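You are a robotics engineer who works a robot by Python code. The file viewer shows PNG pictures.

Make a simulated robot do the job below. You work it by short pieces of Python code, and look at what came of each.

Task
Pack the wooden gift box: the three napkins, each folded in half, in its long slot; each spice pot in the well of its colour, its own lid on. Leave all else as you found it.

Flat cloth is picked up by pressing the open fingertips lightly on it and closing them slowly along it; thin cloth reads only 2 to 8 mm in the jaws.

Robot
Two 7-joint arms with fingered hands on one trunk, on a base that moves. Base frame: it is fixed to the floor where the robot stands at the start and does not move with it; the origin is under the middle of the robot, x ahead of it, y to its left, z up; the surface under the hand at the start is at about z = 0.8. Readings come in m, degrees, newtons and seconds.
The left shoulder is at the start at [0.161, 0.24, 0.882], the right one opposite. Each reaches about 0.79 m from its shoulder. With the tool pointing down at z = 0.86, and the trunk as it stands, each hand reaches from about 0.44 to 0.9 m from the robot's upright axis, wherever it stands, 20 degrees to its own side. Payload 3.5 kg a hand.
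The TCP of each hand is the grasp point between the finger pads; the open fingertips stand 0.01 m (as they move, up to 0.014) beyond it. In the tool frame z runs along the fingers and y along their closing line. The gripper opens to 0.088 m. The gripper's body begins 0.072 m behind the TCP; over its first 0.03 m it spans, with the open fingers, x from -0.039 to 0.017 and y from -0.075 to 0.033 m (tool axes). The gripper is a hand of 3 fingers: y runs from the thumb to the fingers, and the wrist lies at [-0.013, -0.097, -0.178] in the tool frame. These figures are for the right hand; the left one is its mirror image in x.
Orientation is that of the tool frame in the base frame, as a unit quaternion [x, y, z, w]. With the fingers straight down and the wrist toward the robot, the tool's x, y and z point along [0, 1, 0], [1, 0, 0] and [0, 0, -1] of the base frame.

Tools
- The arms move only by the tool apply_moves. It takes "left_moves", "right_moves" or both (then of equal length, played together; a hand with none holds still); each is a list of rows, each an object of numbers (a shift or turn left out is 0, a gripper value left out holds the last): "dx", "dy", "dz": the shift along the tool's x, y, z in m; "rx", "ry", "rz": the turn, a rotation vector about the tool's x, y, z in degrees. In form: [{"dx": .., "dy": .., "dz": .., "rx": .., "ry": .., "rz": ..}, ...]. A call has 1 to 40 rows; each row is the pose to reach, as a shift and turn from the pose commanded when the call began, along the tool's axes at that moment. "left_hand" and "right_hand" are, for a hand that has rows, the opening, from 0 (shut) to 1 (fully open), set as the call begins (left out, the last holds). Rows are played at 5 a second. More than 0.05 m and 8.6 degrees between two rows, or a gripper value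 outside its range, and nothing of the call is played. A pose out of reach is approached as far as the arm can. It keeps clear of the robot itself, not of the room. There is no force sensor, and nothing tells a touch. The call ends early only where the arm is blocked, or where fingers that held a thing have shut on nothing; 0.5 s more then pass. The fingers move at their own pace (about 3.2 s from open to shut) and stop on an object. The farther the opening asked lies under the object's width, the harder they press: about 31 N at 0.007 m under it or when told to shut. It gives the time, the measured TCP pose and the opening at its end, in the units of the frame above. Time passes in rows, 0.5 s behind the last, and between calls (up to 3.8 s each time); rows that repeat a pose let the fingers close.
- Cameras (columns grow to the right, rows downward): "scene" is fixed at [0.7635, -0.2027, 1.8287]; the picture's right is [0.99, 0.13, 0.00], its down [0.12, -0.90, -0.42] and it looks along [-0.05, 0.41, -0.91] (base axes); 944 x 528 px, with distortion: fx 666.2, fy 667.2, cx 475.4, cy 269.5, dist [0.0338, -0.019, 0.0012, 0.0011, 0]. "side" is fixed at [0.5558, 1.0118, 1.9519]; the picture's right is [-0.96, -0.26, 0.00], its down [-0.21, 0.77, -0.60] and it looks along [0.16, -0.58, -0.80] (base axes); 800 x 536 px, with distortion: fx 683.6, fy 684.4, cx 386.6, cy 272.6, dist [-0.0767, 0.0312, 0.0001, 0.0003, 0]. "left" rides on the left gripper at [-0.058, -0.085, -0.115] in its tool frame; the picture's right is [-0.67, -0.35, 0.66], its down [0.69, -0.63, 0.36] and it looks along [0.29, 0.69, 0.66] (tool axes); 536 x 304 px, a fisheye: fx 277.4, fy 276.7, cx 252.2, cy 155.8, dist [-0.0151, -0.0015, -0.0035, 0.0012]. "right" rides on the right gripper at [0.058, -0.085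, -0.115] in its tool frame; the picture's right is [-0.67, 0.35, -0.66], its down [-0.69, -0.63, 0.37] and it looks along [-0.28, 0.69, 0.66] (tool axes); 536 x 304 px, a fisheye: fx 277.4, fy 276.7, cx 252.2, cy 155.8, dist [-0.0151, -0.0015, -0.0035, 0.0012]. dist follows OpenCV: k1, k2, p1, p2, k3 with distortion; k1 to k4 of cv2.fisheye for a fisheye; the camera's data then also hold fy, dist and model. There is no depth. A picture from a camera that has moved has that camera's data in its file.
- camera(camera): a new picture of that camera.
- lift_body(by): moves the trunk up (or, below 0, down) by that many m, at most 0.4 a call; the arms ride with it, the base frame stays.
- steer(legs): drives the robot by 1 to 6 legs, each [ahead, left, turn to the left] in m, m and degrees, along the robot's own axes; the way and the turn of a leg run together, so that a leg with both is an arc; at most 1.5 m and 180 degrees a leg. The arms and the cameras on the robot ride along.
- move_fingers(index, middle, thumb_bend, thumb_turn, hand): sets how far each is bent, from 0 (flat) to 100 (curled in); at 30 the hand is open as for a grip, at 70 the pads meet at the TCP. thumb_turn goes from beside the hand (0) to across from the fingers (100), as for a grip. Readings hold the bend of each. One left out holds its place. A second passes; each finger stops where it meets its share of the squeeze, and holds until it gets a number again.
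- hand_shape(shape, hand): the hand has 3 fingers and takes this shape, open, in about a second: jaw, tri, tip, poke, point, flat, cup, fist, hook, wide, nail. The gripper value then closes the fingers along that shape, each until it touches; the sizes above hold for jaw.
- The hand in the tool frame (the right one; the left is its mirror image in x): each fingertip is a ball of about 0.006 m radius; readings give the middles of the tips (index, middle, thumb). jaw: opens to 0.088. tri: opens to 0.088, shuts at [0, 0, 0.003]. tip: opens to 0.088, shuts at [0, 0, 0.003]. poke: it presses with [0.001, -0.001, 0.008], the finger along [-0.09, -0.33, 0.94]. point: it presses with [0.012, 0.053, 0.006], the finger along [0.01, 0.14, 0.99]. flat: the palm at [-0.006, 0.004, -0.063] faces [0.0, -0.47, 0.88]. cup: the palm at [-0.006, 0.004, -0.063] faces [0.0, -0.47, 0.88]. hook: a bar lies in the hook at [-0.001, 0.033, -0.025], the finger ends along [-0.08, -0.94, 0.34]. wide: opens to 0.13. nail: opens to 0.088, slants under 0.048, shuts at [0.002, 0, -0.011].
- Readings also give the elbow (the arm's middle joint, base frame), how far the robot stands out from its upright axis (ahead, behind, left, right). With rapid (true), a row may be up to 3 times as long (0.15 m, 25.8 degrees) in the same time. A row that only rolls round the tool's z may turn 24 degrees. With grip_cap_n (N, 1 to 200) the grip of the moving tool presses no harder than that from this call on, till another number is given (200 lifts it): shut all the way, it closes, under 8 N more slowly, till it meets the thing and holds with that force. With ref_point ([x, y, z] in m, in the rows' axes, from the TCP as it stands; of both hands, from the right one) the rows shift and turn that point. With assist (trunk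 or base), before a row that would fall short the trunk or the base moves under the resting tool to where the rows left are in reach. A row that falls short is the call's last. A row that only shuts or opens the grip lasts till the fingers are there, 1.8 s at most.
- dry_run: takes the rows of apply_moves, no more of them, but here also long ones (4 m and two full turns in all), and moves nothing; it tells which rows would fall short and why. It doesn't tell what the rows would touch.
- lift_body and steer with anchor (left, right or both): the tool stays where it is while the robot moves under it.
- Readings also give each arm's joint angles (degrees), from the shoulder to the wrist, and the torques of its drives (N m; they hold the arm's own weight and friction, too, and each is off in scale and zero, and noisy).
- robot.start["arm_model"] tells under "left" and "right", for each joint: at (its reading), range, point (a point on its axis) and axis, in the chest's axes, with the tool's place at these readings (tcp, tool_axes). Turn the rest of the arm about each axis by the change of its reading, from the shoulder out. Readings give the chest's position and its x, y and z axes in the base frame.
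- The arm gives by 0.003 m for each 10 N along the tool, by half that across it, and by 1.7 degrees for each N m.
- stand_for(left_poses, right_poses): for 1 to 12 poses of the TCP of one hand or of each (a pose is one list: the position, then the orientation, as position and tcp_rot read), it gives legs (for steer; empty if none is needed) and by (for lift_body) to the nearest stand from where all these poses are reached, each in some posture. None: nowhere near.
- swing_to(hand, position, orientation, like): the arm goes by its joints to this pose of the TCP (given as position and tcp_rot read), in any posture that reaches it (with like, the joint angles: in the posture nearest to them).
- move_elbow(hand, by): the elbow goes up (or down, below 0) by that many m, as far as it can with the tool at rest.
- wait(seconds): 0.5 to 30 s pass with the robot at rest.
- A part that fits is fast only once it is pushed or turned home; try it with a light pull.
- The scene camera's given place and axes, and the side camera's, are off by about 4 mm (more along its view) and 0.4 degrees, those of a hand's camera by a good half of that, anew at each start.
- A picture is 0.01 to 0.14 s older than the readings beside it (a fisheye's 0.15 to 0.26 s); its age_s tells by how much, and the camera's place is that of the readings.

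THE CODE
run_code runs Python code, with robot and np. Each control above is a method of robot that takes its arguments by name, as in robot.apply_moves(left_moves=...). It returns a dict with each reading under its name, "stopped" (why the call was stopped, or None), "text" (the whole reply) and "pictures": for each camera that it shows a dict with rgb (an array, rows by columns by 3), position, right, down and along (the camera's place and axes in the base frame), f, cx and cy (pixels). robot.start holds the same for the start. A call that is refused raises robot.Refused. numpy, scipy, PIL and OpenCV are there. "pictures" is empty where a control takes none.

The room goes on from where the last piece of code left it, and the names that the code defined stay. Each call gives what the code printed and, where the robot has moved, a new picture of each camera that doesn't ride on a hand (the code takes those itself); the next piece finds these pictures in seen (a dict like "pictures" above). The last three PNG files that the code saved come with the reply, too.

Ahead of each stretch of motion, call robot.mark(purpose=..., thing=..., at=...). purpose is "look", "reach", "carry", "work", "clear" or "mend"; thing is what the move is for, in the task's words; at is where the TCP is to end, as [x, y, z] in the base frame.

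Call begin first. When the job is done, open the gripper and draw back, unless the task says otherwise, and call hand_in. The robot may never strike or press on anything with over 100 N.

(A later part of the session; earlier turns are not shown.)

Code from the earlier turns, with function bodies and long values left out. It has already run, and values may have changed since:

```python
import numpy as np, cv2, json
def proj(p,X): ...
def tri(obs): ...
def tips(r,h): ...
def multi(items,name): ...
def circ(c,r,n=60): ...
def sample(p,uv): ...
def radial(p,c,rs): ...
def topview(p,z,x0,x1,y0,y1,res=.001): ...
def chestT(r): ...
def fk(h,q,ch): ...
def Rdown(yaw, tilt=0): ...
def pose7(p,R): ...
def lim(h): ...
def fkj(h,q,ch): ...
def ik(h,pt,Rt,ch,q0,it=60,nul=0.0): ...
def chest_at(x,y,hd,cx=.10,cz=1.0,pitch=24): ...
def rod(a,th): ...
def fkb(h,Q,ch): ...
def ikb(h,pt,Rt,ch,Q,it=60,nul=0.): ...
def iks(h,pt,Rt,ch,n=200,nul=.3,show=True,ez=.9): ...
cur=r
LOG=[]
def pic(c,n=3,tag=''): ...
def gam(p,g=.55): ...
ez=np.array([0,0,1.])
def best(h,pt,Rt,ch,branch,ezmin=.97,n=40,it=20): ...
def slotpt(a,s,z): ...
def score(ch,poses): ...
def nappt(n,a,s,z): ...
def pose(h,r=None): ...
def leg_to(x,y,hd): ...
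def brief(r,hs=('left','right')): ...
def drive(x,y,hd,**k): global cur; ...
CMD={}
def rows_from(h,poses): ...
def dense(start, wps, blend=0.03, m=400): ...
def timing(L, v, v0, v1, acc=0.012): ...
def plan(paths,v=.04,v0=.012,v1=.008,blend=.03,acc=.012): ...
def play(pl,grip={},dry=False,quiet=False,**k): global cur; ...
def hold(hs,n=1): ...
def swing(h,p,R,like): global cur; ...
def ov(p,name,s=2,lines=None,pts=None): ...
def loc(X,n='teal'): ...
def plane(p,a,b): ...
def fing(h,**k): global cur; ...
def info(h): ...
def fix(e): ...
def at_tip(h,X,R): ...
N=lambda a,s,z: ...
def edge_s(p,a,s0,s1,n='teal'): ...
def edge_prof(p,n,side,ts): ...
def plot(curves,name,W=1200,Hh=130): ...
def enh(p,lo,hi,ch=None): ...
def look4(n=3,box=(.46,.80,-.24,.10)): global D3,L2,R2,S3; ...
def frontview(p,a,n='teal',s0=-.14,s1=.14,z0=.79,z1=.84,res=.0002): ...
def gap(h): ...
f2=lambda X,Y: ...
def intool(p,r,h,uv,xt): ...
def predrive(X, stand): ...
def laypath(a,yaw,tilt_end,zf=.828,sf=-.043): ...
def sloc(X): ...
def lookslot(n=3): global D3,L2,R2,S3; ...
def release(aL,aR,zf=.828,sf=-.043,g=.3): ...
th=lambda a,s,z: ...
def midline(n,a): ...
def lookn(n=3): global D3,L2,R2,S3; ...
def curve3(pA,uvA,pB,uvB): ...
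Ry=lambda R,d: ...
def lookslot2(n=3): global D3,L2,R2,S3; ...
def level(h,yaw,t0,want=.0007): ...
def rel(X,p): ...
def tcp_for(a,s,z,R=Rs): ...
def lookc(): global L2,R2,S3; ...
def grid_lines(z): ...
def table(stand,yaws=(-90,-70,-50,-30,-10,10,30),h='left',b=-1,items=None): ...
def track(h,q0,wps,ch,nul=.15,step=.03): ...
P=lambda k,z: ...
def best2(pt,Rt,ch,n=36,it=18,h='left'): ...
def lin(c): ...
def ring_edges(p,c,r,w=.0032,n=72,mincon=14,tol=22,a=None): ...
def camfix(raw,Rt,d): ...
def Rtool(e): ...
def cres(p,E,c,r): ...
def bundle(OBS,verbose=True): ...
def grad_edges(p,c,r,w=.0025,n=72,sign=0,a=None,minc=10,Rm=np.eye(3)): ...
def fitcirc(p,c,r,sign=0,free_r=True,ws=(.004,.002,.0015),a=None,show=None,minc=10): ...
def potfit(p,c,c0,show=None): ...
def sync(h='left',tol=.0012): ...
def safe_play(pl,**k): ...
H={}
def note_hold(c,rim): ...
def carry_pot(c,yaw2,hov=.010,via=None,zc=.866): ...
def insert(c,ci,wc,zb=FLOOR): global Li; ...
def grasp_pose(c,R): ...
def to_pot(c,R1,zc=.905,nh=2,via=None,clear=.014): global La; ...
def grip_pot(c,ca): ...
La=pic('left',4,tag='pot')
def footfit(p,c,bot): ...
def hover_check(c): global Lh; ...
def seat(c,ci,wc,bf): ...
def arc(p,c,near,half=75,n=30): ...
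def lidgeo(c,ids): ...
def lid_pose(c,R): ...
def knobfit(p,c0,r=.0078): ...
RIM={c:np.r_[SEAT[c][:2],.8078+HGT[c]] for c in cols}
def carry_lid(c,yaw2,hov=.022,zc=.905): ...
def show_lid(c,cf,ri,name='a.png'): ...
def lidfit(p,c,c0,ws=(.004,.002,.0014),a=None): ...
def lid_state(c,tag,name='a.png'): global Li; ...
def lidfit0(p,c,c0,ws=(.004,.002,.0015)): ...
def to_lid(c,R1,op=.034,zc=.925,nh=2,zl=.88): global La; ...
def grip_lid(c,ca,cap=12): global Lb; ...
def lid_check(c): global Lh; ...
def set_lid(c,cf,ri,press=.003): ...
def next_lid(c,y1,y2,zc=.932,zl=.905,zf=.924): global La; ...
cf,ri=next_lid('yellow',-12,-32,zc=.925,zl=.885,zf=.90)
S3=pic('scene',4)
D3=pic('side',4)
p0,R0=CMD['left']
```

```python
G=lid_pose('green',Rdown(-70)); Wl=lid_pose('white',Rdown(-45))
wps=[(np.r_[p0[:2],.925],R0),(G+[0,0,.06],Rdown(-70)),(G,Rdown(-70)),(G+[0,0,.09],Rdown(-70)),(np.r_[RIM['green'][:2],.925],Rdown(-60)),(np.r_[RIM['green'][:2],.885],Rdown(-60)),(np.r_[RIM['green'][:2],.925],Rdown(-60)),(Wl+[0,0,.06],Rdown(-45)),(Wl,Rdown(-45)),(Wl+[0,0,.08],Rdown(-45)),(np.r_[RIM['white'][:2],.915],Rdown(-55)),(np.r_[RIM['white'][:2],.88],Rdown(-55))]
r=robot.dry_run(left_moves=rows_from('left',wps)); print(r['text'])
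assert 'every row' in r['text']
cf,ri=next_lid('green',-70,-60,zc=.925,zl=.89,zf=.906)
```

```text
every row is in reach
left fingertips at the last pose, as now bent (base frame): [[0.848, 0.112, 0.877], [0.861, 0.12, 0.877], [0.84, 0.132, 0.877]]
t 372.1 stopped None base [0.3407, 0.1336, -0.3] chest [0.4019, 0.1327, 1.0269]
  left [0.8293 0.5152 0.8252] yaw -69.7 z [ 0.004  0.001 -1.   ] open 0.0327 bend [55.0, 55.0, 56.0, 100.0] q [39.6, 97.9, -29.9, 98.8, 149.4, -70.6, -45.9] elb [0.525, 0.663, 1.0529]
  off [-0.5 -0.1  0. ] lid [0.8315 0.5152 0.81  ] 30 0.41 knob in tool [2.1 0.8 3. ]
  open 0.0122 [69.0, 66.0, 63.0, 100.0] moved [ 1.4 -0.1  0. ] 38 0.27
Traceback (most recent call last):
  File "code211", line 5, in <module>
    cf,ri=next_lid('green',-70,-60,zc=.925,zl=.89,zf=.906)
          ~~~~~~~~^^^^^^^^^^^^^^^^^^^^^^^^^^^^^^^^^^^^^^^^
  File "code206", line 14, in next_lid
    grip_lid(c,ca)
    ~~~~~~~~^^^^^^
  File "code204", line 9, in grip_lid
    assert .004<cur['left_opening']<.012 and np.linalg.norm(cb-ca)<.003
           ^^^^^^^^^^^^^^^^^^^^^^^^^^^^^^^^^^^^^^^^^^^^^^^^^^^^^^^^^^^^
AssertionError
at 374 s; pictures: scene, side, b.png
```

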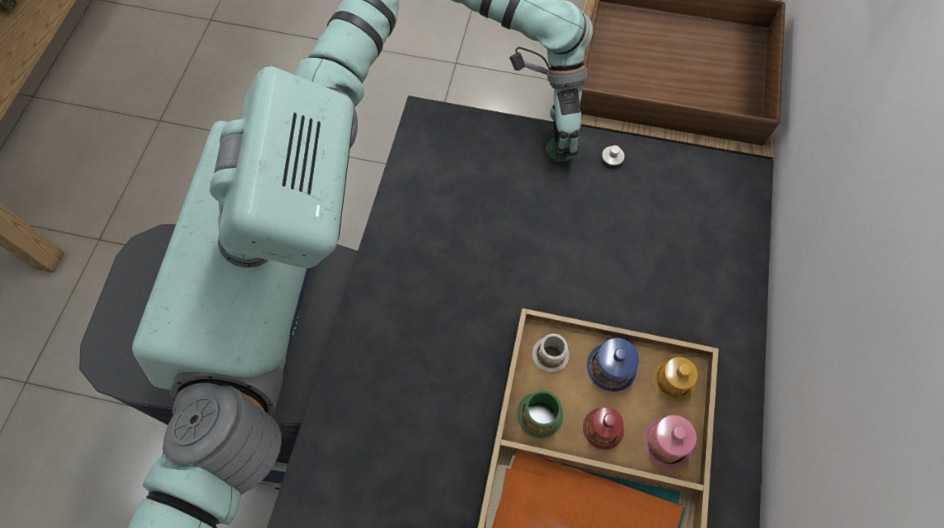

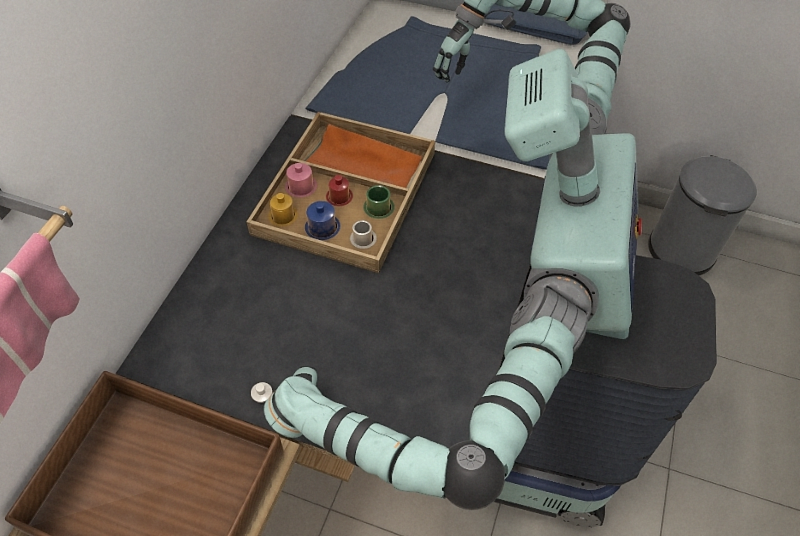

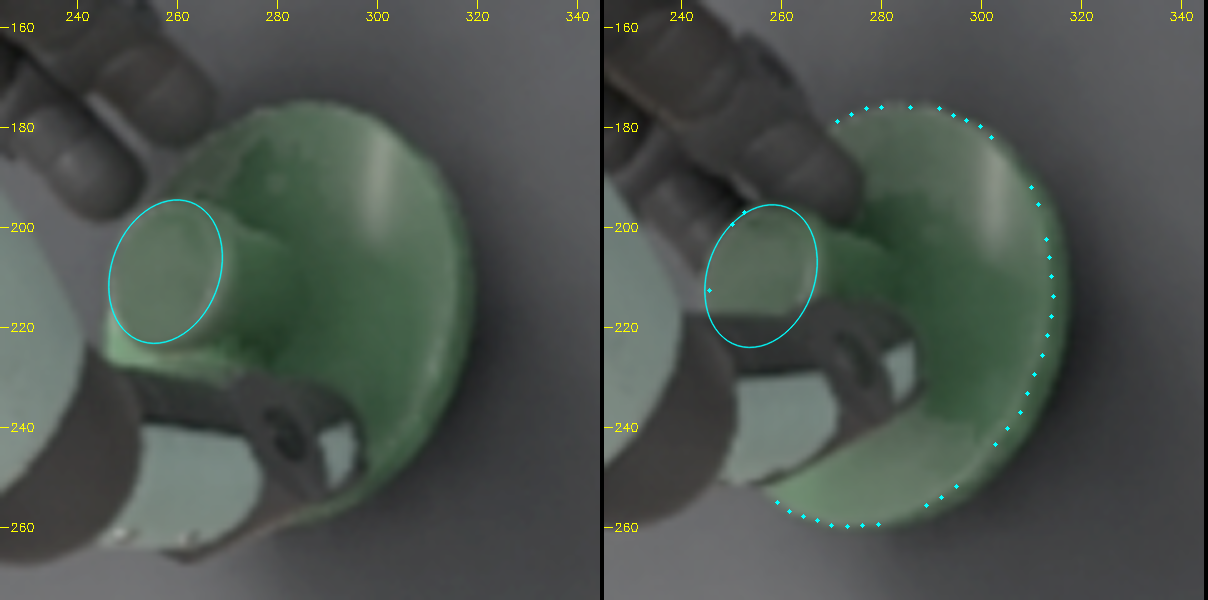

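```python
p,R=pose('left'); T=((tips(cur,'left')-p)@R); k=H['fl']+[0,0,-.0122]
print((T*1e3).round(1).tolist(),(k*1e3).round(1),(np.linalg.norm((T-k)[:,:2],axis=1)*1e3).round(1))
print(cur['text'][:900])
Lb=pic('left',8,tag='lid'); prev=[fix(e) for e in LOG if e['tag']=='lid' and e['r']['left_opening']<.0100]
multi([(gam(q,.6),232,170,302,250,6) for q in prev[-3:]+[Lb]],'a.png')
```

```text
[[-5.2, 8.4, 2.9], [9.0, 9.9, 3.8], [0.2, -12.9, 1.6]] [3.3 1.2 3.1] [11.1 10.4 14.5]
clock: 374.2
left_position: [0.8293, 0.5151, 0.8253]
left_tcp_rot: [0.984, 0.176, 0.003, 0.0]
left_opening: 0.0122
left_shape: jaw
left_bend: [69.0, 66.0, 63.0, 100.0]
left_fingertips: [[-0.0052, 0.0084, 0.0029], [0.009, 0.0099, 0.0038], [0.0002, -0.0129, 0.0016]]
left_joint angles: [39.6, 97.9, -29.9, 98.8, 149.5, -70.6, -45.9]
left_joint torques: [6.54, 11.29, 6.05, -0.71, 0.49, 0.2, 0.0]
left_elbow: [0.525, 0.663, 1.0529]
right_position: [0.7452, -0.2609, 0.9928]
right_tcp_rot: [0.302, 0.953, -0.005, -0.002]
right_opening: 0.0248
right_shape: jaw
right_bend: [59.0, 59.0, 58.0, 100.0]
right_fingertips: [[0.0052, 0.0175, 0.0042], [-0.0089, 0.0178, 0.0032], [0.0004, -0.0195, 0.0012]]
right_joint angles: [129.7, 125.7, -95.9, 114.2, -76.9, 89.4, 114.1]
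right_joint torques: [2.89, -3.46, 7.64, -1.9, 0.27, -0.26, -0.04]
right_elbow: [0.424, -0.393, 1.0979]
left joints allow a turn about the
at 374 s; pictures: a.png
```

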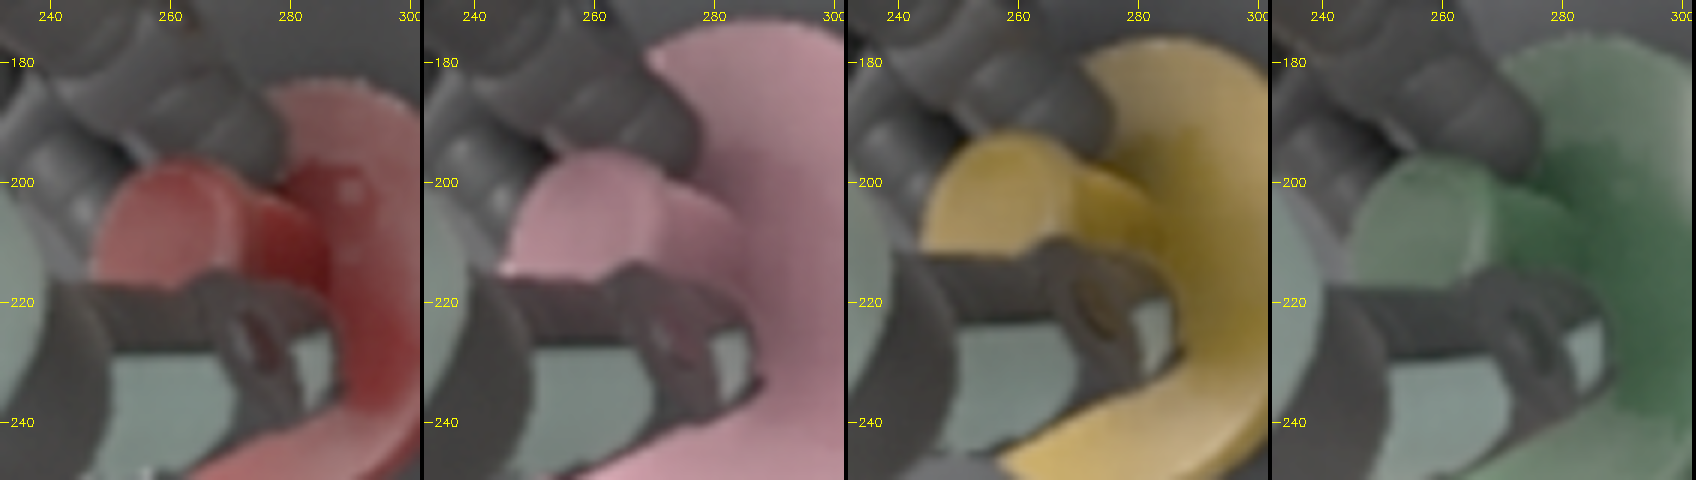

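```python
carry_lid('green',-60,zc=.906)
cf,ri=lid_check('green'); print(cur['left_opening'])
```

```text
t 379.7 stopped None base [0.3407, 0.1336, -0.3] chest [0.4021, 0.131, 1.0281]
  left [0.8351 0.0268 0.909 ] yaw -60.3 z [-0.001  0.002 -1.   ] open 0.0092 bend [69.0, 66.0, 64.0, 100.0] q [102.2, 33.3, -61.7, 101.2, 96.0, -81.2, 54.2] elb [0.763, 0.399, 1.035]
  lid vs expected [-0.81  1.    0.  ] 60 0.34 | rim vs stored [-0.32  0.78  0.  ] 23 0.39
  lid-rim [-0.32  0.44] lag [ 0.3 -0.2  0.1] tilt [0.35 0.  ]
0.0092
at 380 s; pictures: scene, side, a.png
```

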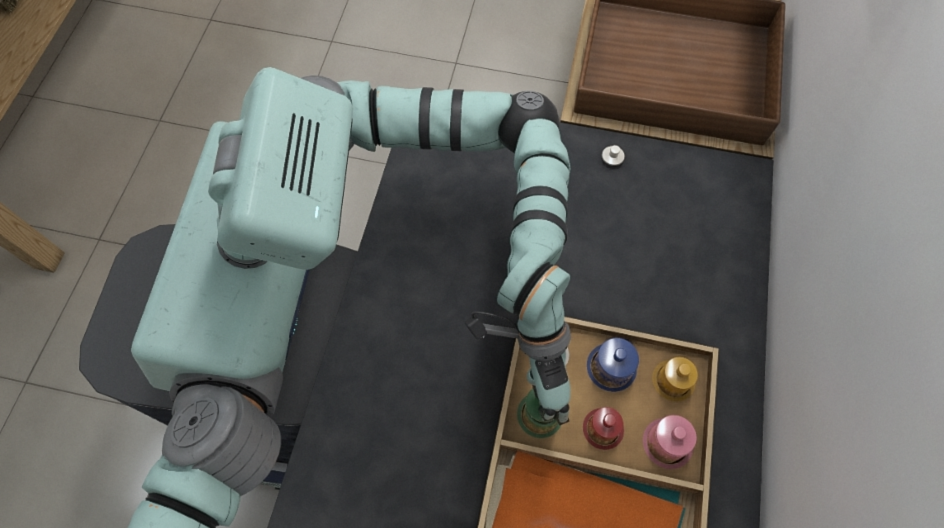

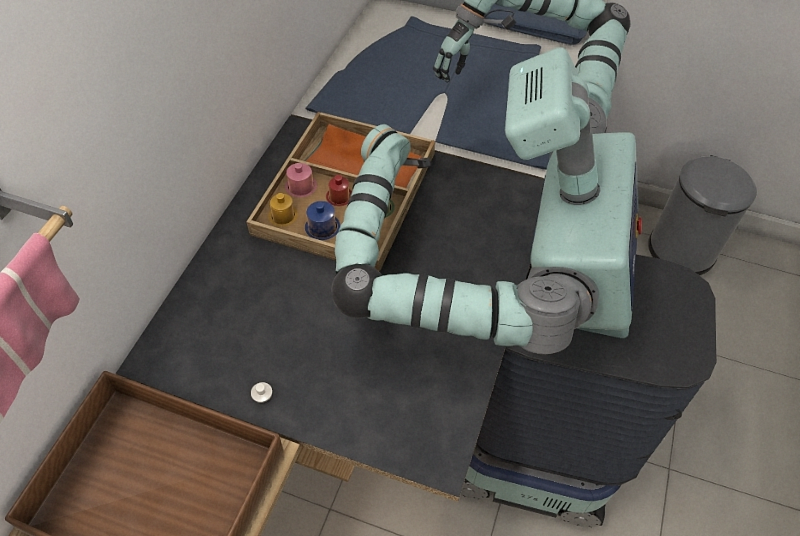

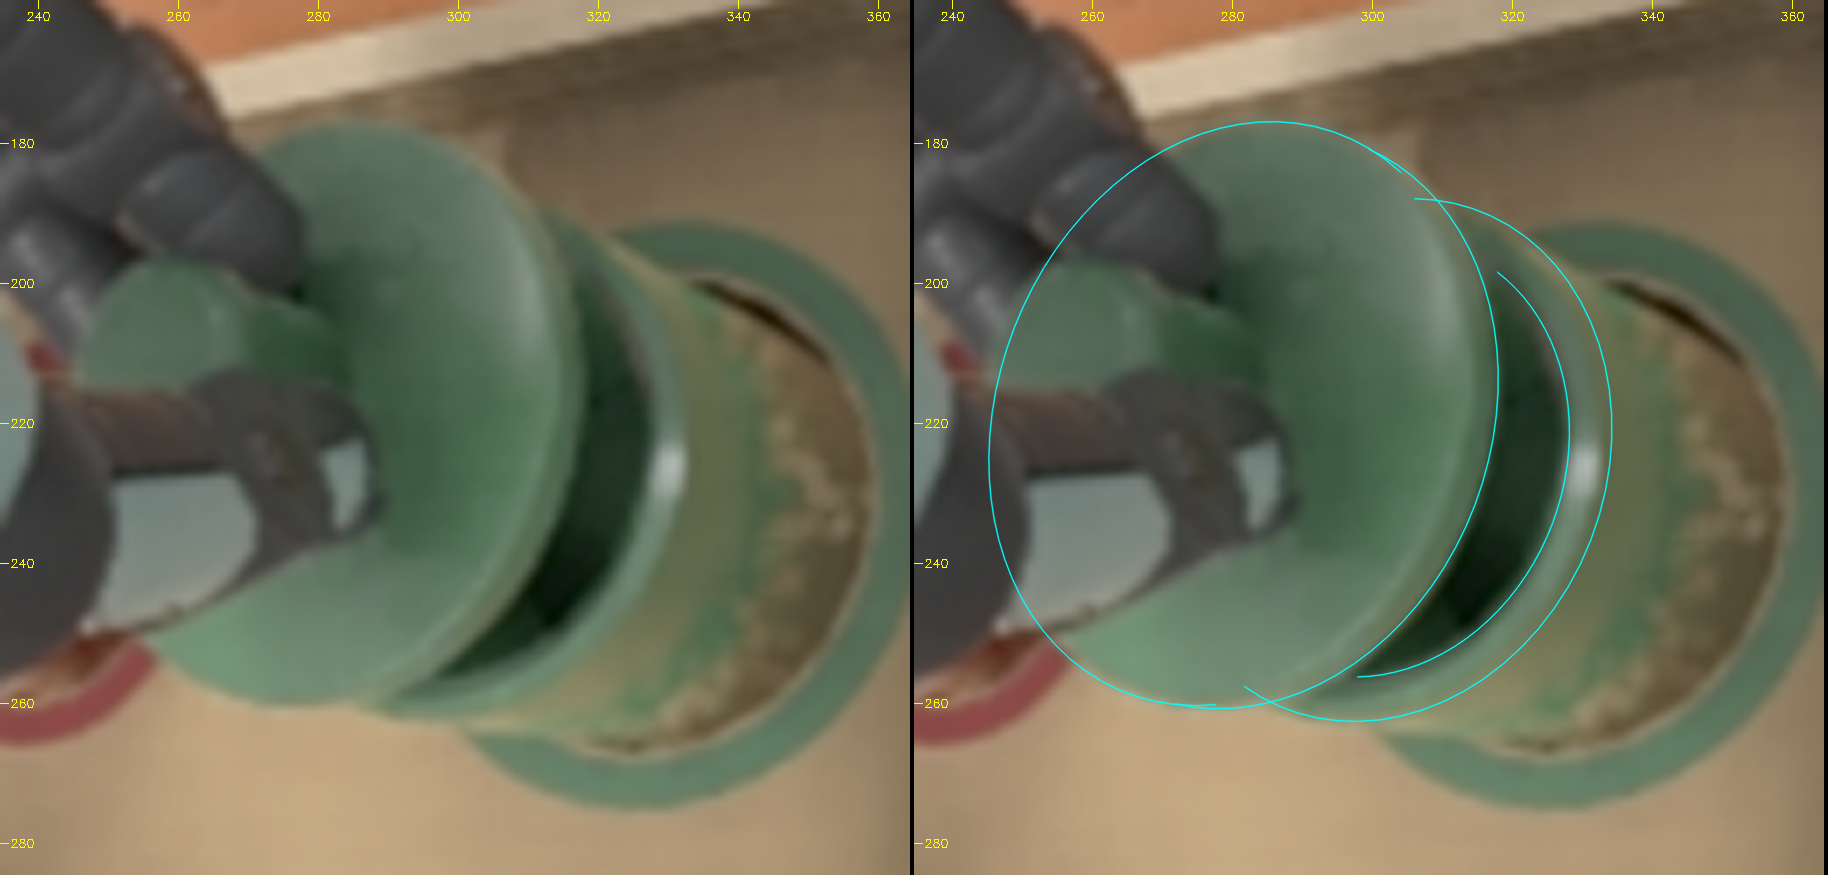

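```python
set_lid('green',cf,ri)
```

```text
shift [ 0.7  -0.45  0.  ]
t 381.4 stopped None base [0.3407, 0.1336, -0.3] chest [0.4016, 0.1311, 1.0282]
  left [0.8353 0.0261 0.8857] yaw -59.8 z [ 0.002  0.001 -1.   ] open 0.0083 bend [69.0, 67.0, 64.0, 100.0] q [99.7, 32.6, -63.0, 101.7, 92.1, -79.6, 54.6] elb [0.763, 0.4, 1.02]
  lag [-0.2 -0.5  1.9] flange z (kin) 0.8704 seat 0.8716 open 0.0083 tq [12.61, 2.45, 4.45, 0.41, 0.11, -0.06, -0.01] tips [[-4.8, 7.7, 3.0], [9.0, 8.5, 3.2], [-0.0, -12.8, 1.9]]
at 381 s; pictures: scene, side, a.png
```

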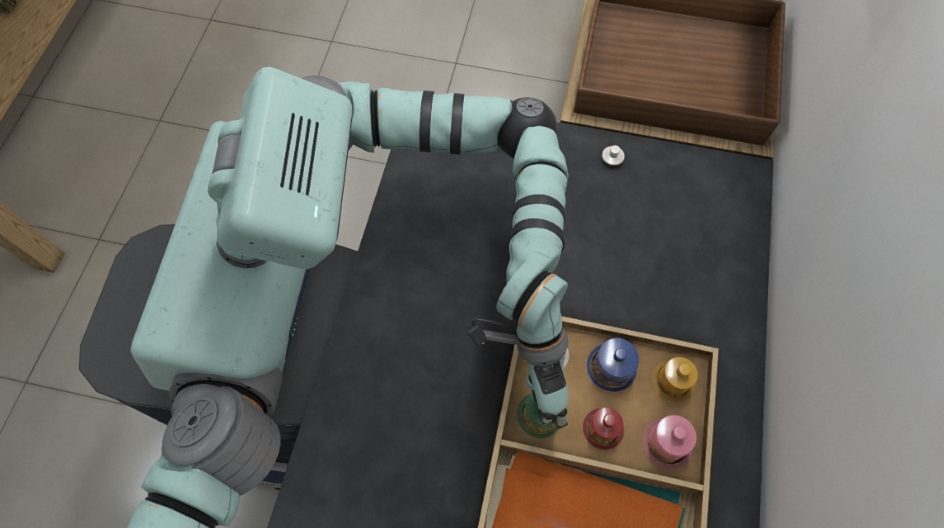

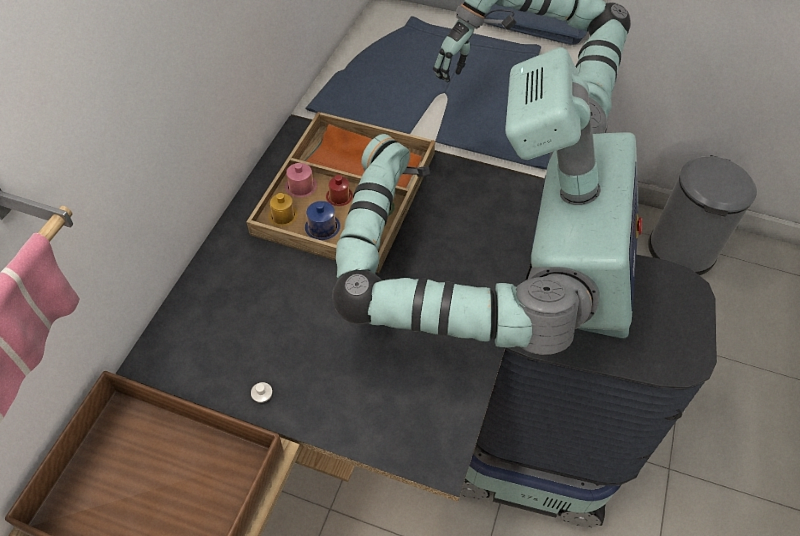

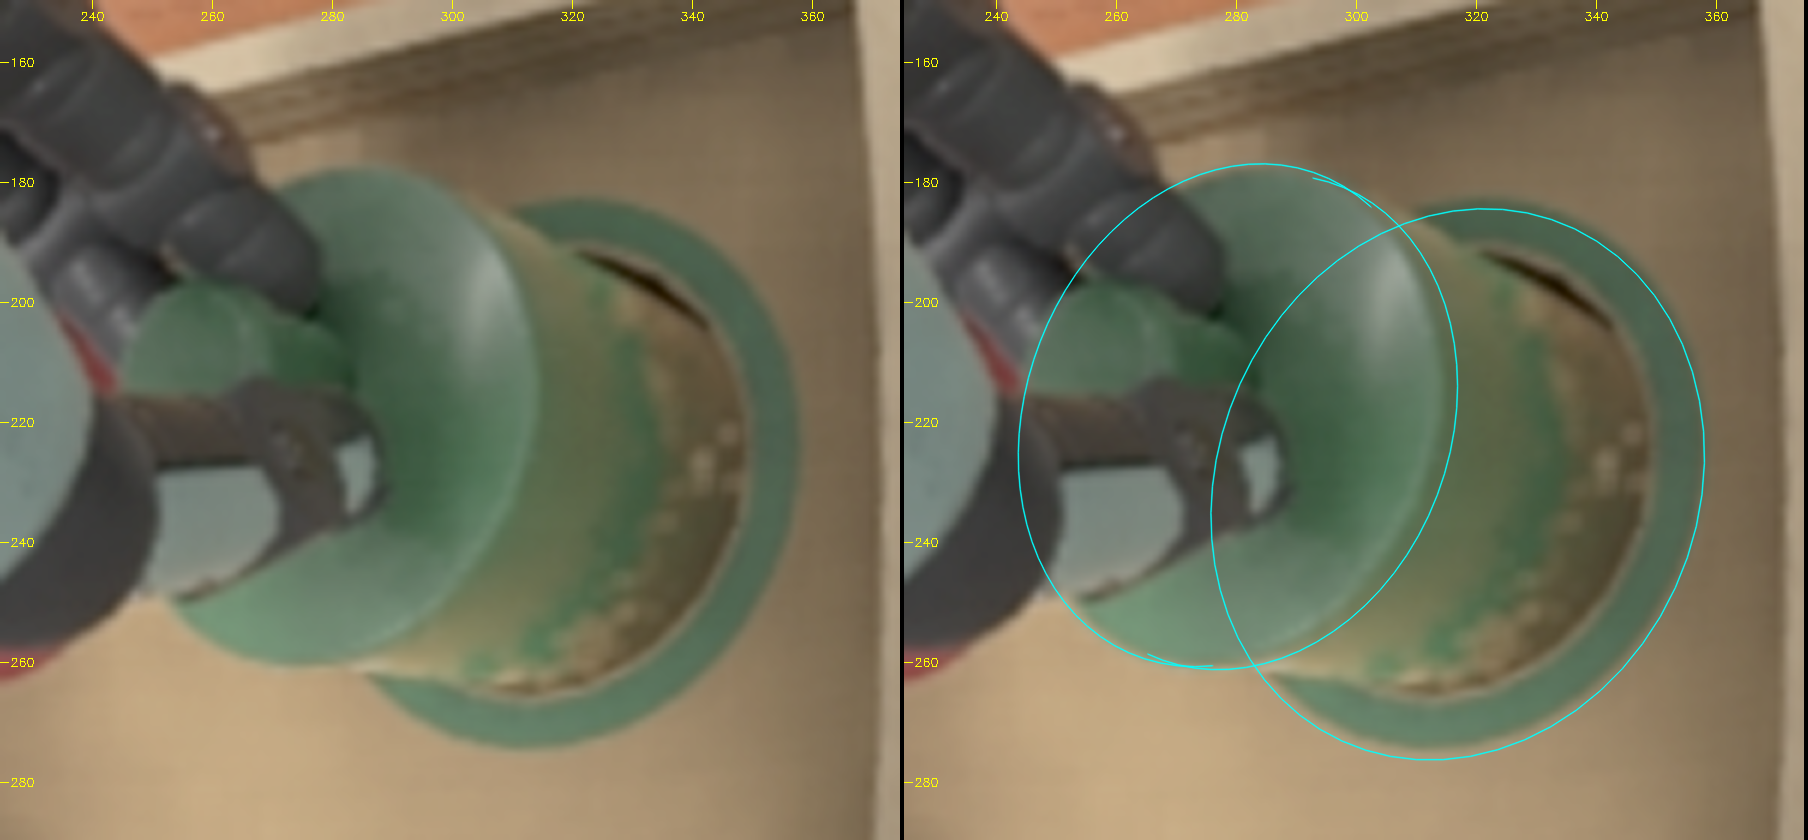

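```python
def grip_lid(c,ca,cap=12):
    global Lb
    play(hold(['left'],1),grip={'left':0},grip_cap_n=cap,quiet=True)
    Lb=pic('left',5,tag='lid'); cb,_,n_,e_,E=lidfit0(Lb,c,ca,ws=(.0025,.0015))
    p,R=pose('left'); T=(tips(cur,'left')-p)@R; span=T[:2,1].mean()-T[2,1]
    print('  open',cur['left_opening'],cur['left_bend'],'span',round(span,4),'moved',((cb-ca)*1e3).round(1),n_,e_)
    H.update(c=c,fl=R.T@(cb-p),up=R.T@ez)
    multi([(gam(La,.7),225,155,345,275,5,dict(lines=[proj(La,circ(np.r_[ca[:2],.8292],.0082))])),(gam(Lb,.7),225,155,345,275,5,dict(pts=E,lines=[proj(Lb,circ(np.r_[cb[:2],.8292],.0082))]))],'b.png')
    assert .019<span<.025 and np.linalg.norm(cb-ca)<.003
    return cb
cf,ri=next_lid('white',-45,-55,zc=.927,zl=.89,zf=.895)
```

```text
t 387.0 stopped None base [0.3407, 0.1336, -0.3] chest [0.4017, 0.1327, 1.0282]
  left [0.9261 0.5145 0.8248] yaw -45.0 z [-0.001  0.002 -1.   ] open 0.0337 bend [54.0, 55.0, 55.0, 100.0] q [56.0, 84.5, -37.1, 87.4, 126.4, -67.0, -16.2] elb [0.581, 0.645, 1.011]
  off [ 0.4 -0.1 -0.4] lid [0.9275 0.5142 0.81  ] 40 0.22 knob in tool [0.8 1.3 2.6]
  open 0.0092 [66.0, 65.0, 66.0, 100.0] span 0.0214 moved [-0.5  1.   0. ] 33 0.19
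t 393.7 stopped None base [0.3407, 0.1336, -0.4] chest [0.402, 0.1315, 1.0281]
  left [0.8457 0.1235 0.902 ] yaw -54.8 z [-0.001  0.002 -1.   ] open 0.0092 bend [67.0, 65.0, 66.0, 100.0] q [94.3, 48.8, -57.2, 113.0, 97.3, -82.2, 54.3] elb [0.74, 0.486, 1.023]
  lid vs expected [ 2.1  -0.79  0.  ] 48 0.34 | rim vs stored [-0.38  0.43  0.  ] 22 0.24
  lid-rim [ 2.67 -1.12] lag [ 0.2 -0.4 -0.5] tilt [0.01 0.  ]
at 394 s; pictures: scene, side, b.png, a.png
```

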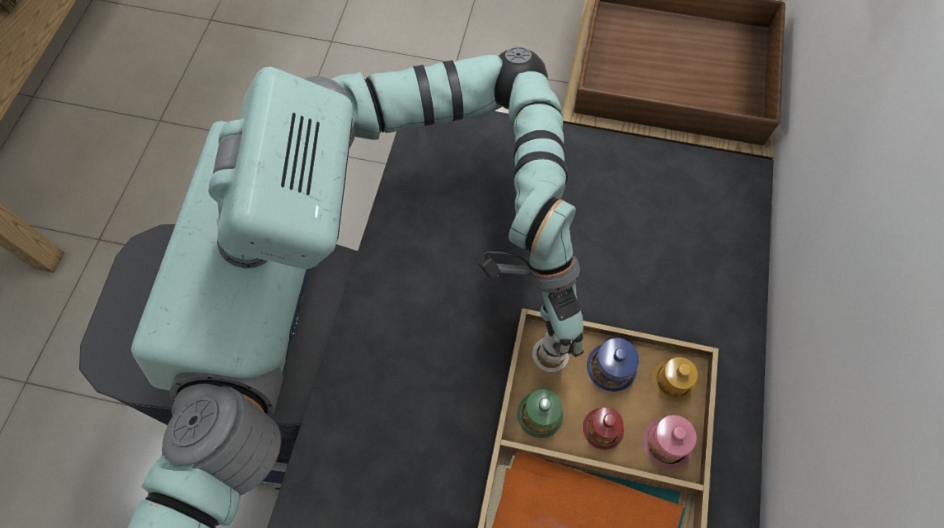

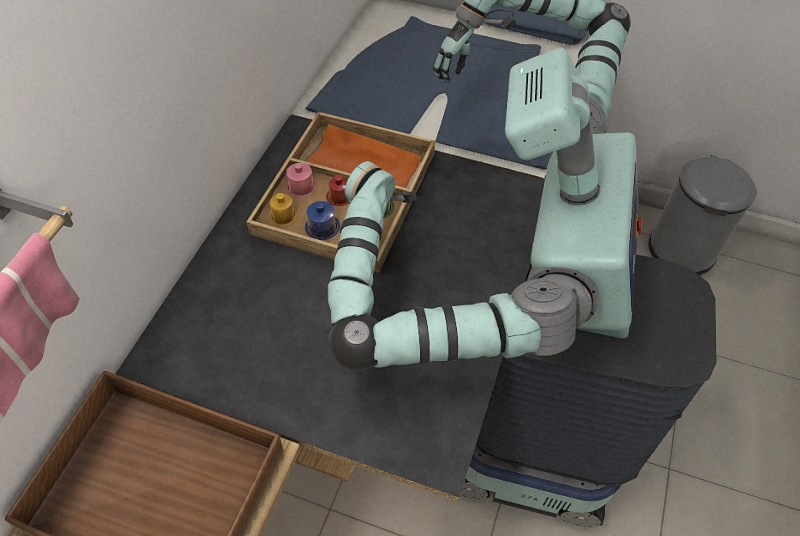

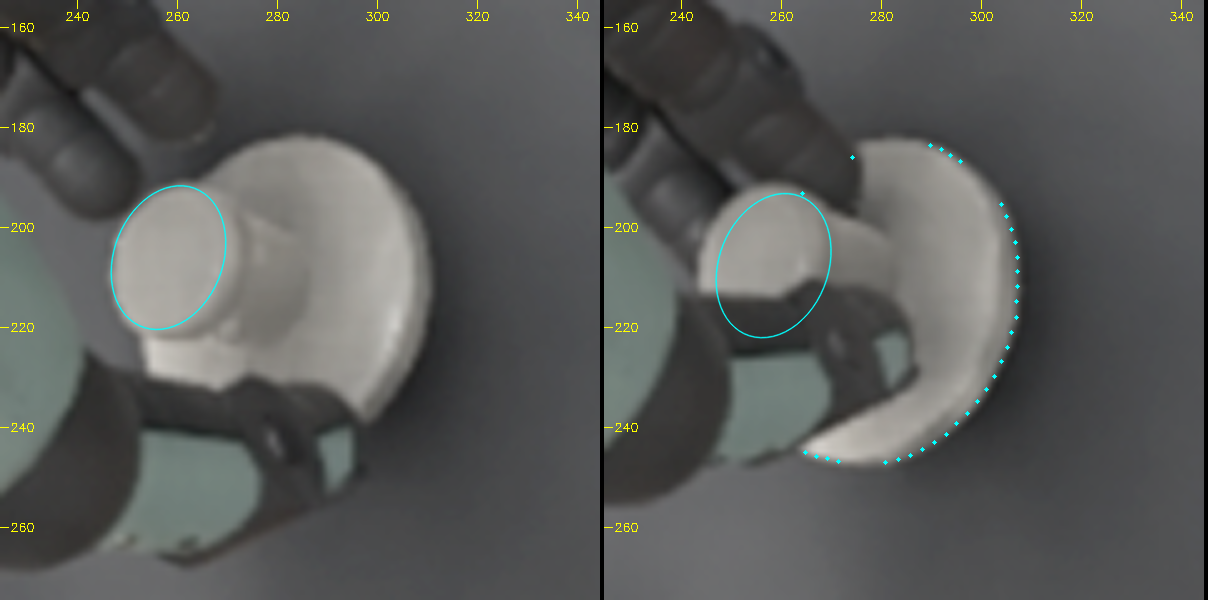

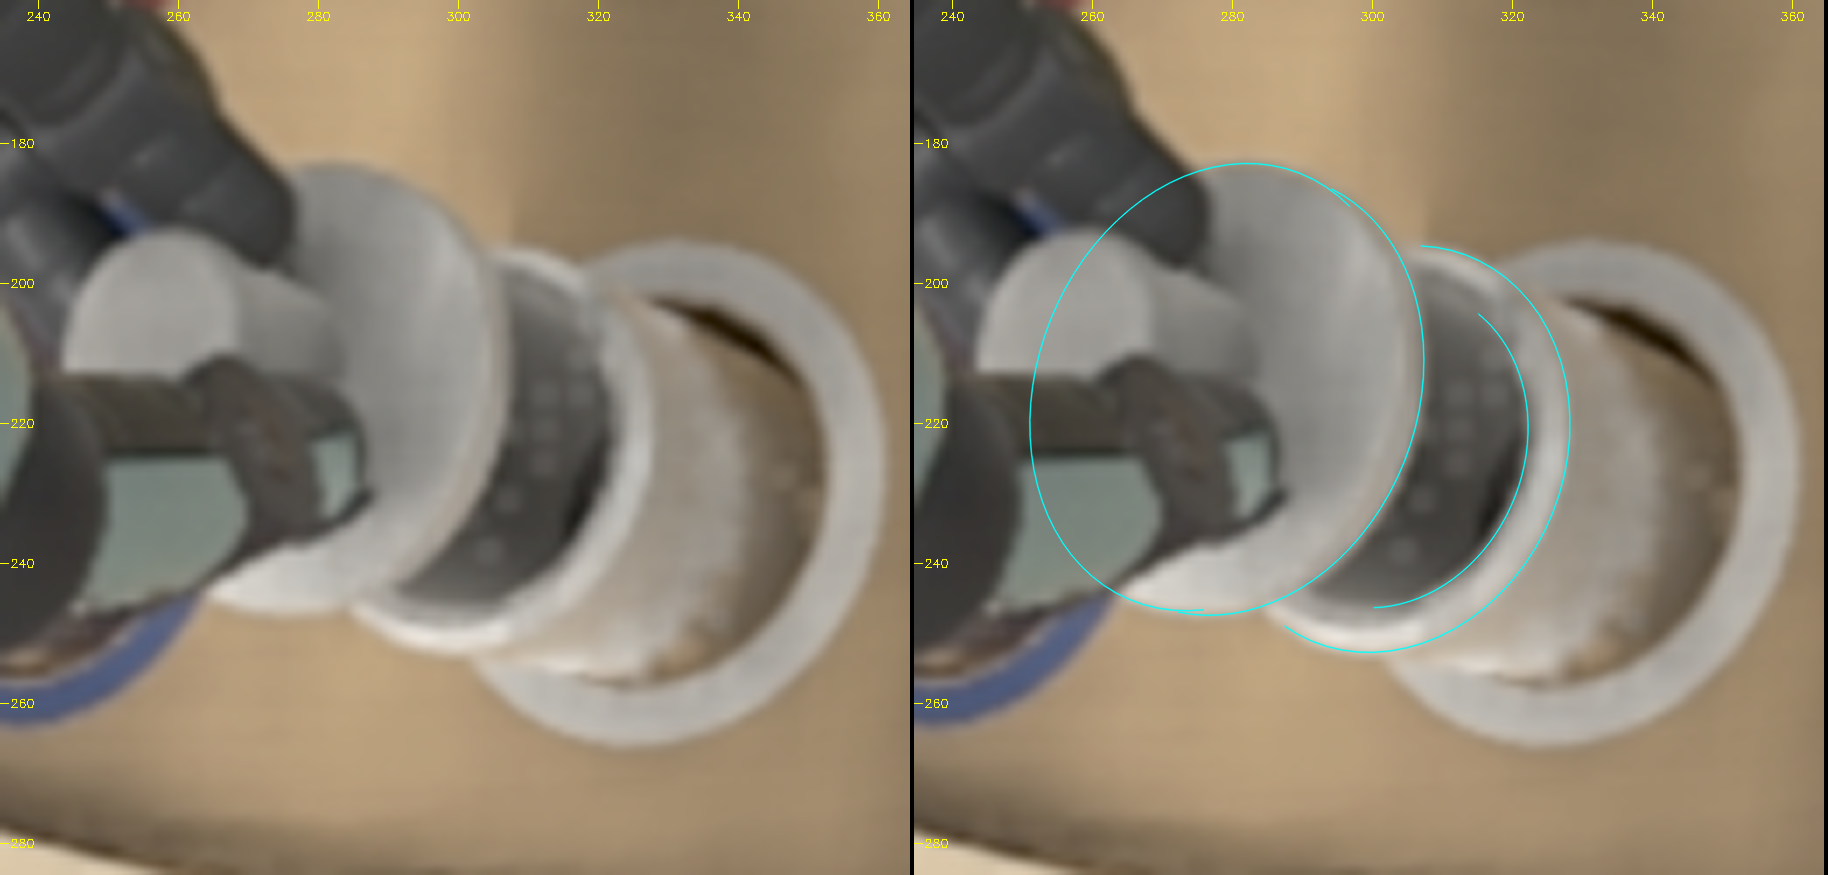

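```python
set_lid('white',cf,ri)
```

```text
shift [-2.32  1.02  0.  ]
t 395.4 stopped None base [0.3407, 0.1336, -0.3] chest [0.4016, 0.1315, 1.0283]
  left [0.8428 0.1249 0.8789] yaw -54.8 z [-0.001  0.002 -1.   ] open 0.0092 bend [67.0, 65.0, 66.0, 100.0] q [91.3, 48.5, -58.2, 114.2, 93.3, -80.6, 54.3] elb [0.737, 0.49, 1.008]
  lag [-0.4 -0.   0.9] flange z (kin) 0.864 seat 0.8656 open 0.0092 tq [11.42, 2.66, 4.75, 0.3, 0.39, 0.12, -0.02] tips [[-4.6, 10.0, 3.2], [8.6, 11.3, 3.3], [-0.4, -10.8, 2.4]]
at 395 s; pictures: scene, side, a.png
```

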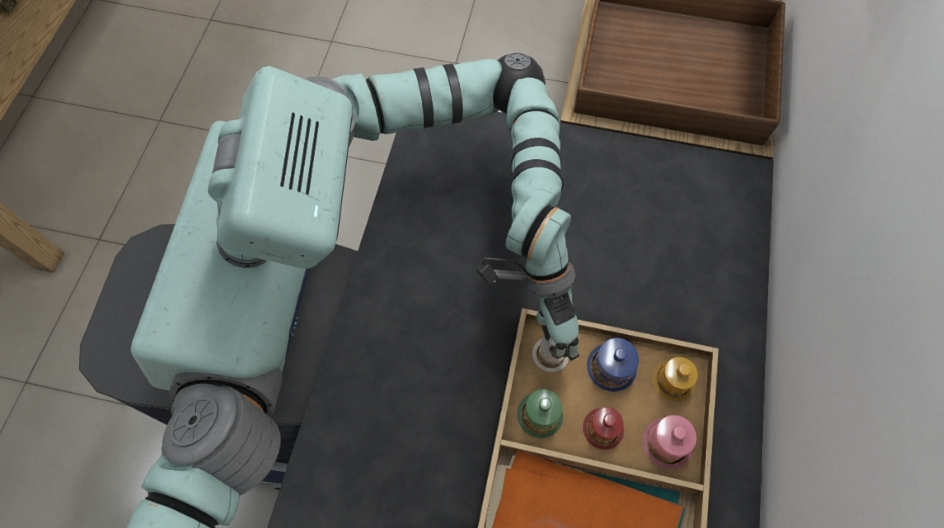

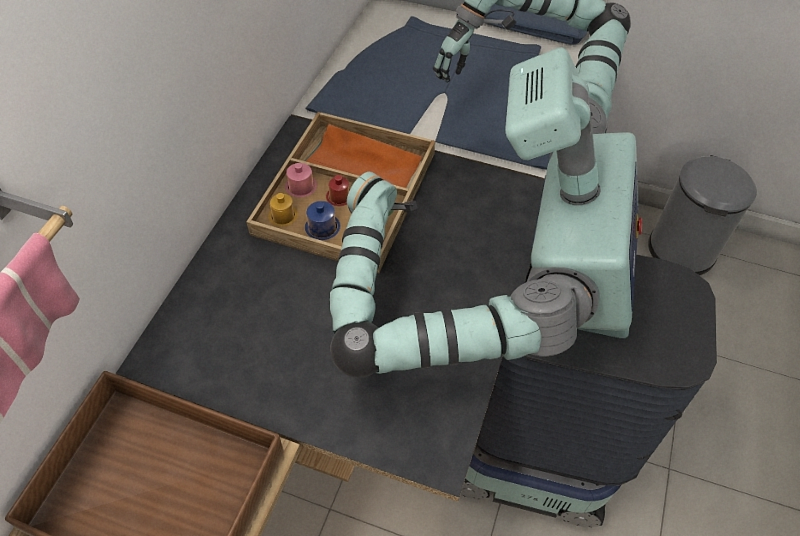

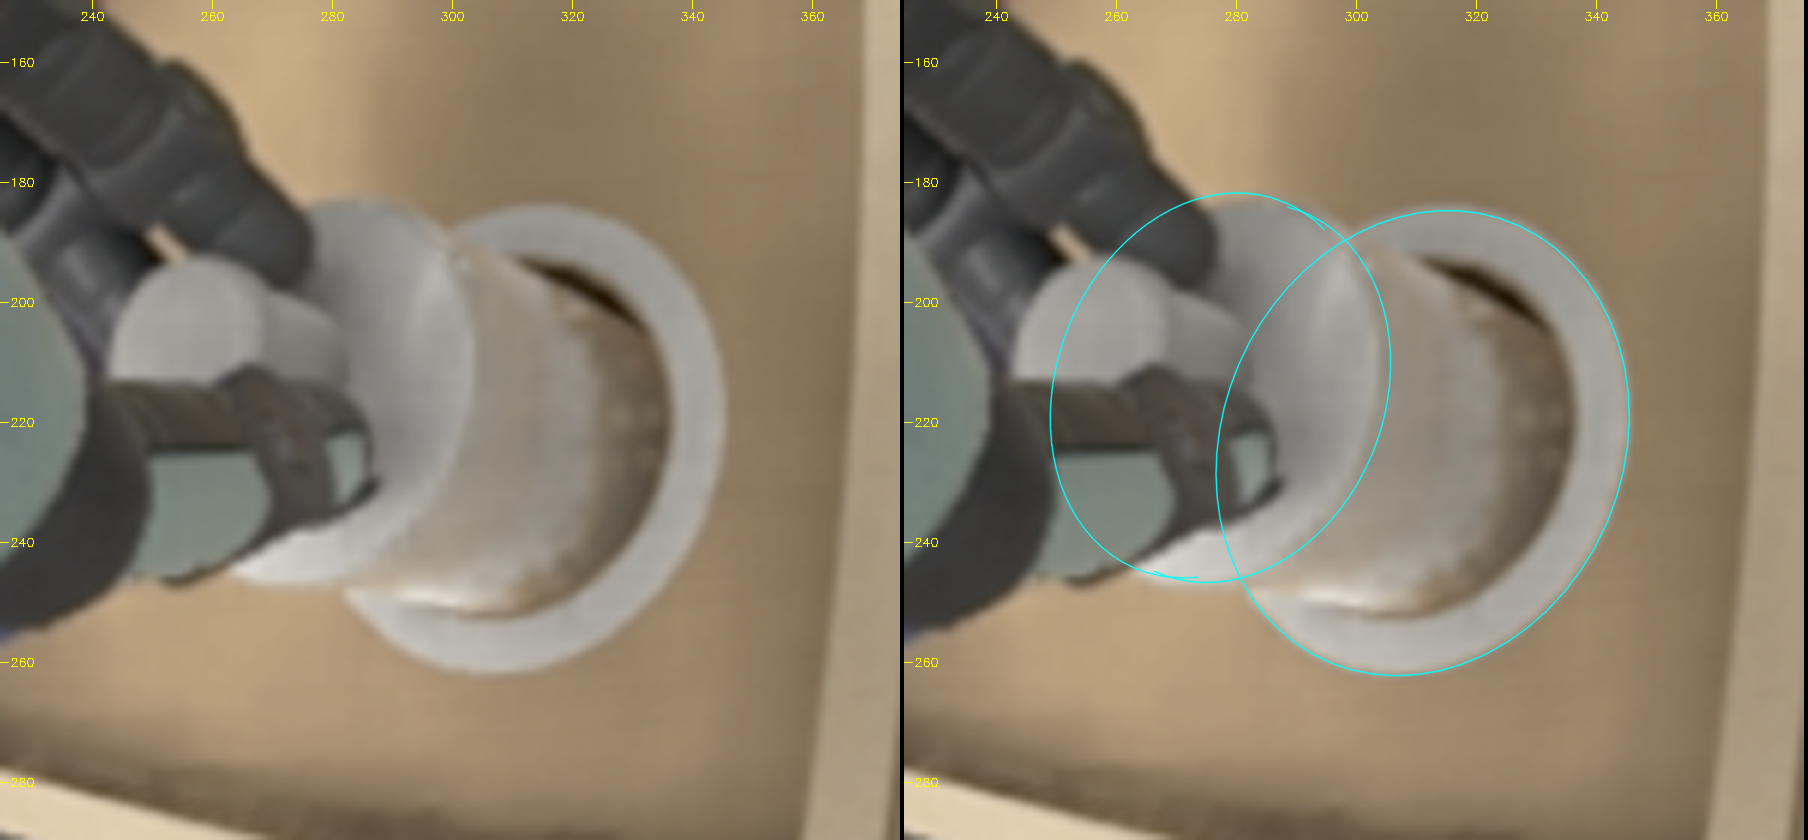

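```python
p0,R0=CMD['left']; end=np.array([.82,.31,.975])
robot.mark(purpose='clear',thing='white lid',at=end.tolist())
CMD['left']=(p0+[0,0,.001],R0)
pl=plan({'left':[(np.r_[p0[:2],.93],R0,.02),(end,Rdown(-72))]},v=.035,v0=.005,v1=.006,acc=.012)
pl['left']=[CMD['left']]*3+pl['left']; CMD['left']=(p0,R0)
CMD.pop('right',None); pl['right']=[pose('right')]*len(pl['left'])
safe_play(pl,grip={'left':.8,'right':.8},grip_cap_n=200)
L1=pic('left',6,tag='end');R1_=pic('right',6,tag='end');S3=pic('scene',8);D3=pic('side',8)
ov(gam(L1,.8),'a.png',s=3); ov(gam(R1_,.8),'b.png',s=3)
multi([(gam(S3,.8),470,295,735,528,3),(gam(D3,.8),240,105,445,280,4)],'c.png')
```

```text
t 399.3 stopped None base [0.3407, 0.1336, -0.3] chest [0.4017, 0.1322, 1.0282]
  left [0.8203 0.3098 0.9751] yaw -71.7 z [ 0.004 -0.001 -1.   ] open 0.0723 bend [38.0, 38.0, 36.0, 99.0] q [82.0, 81.1, -37.4, 115.5, 137.5, -85.7, 10.4] elb [0.628, 0.618, 1.059]
  right [ 0.7452 -0.2609  0.992 ] yaw 54.8 z [-0.007 -0.008 -1.   ] open 0.069 bend [38.0, 38.0, 39.0, 99.0] q [129.6, 125.7, -96.2, 114.4, -76.8, 89.0, 114.2] elb [0.423, -0.393, 1.099]
at 399 s; pictures: scene, side, a.png, b.png, c.png
```

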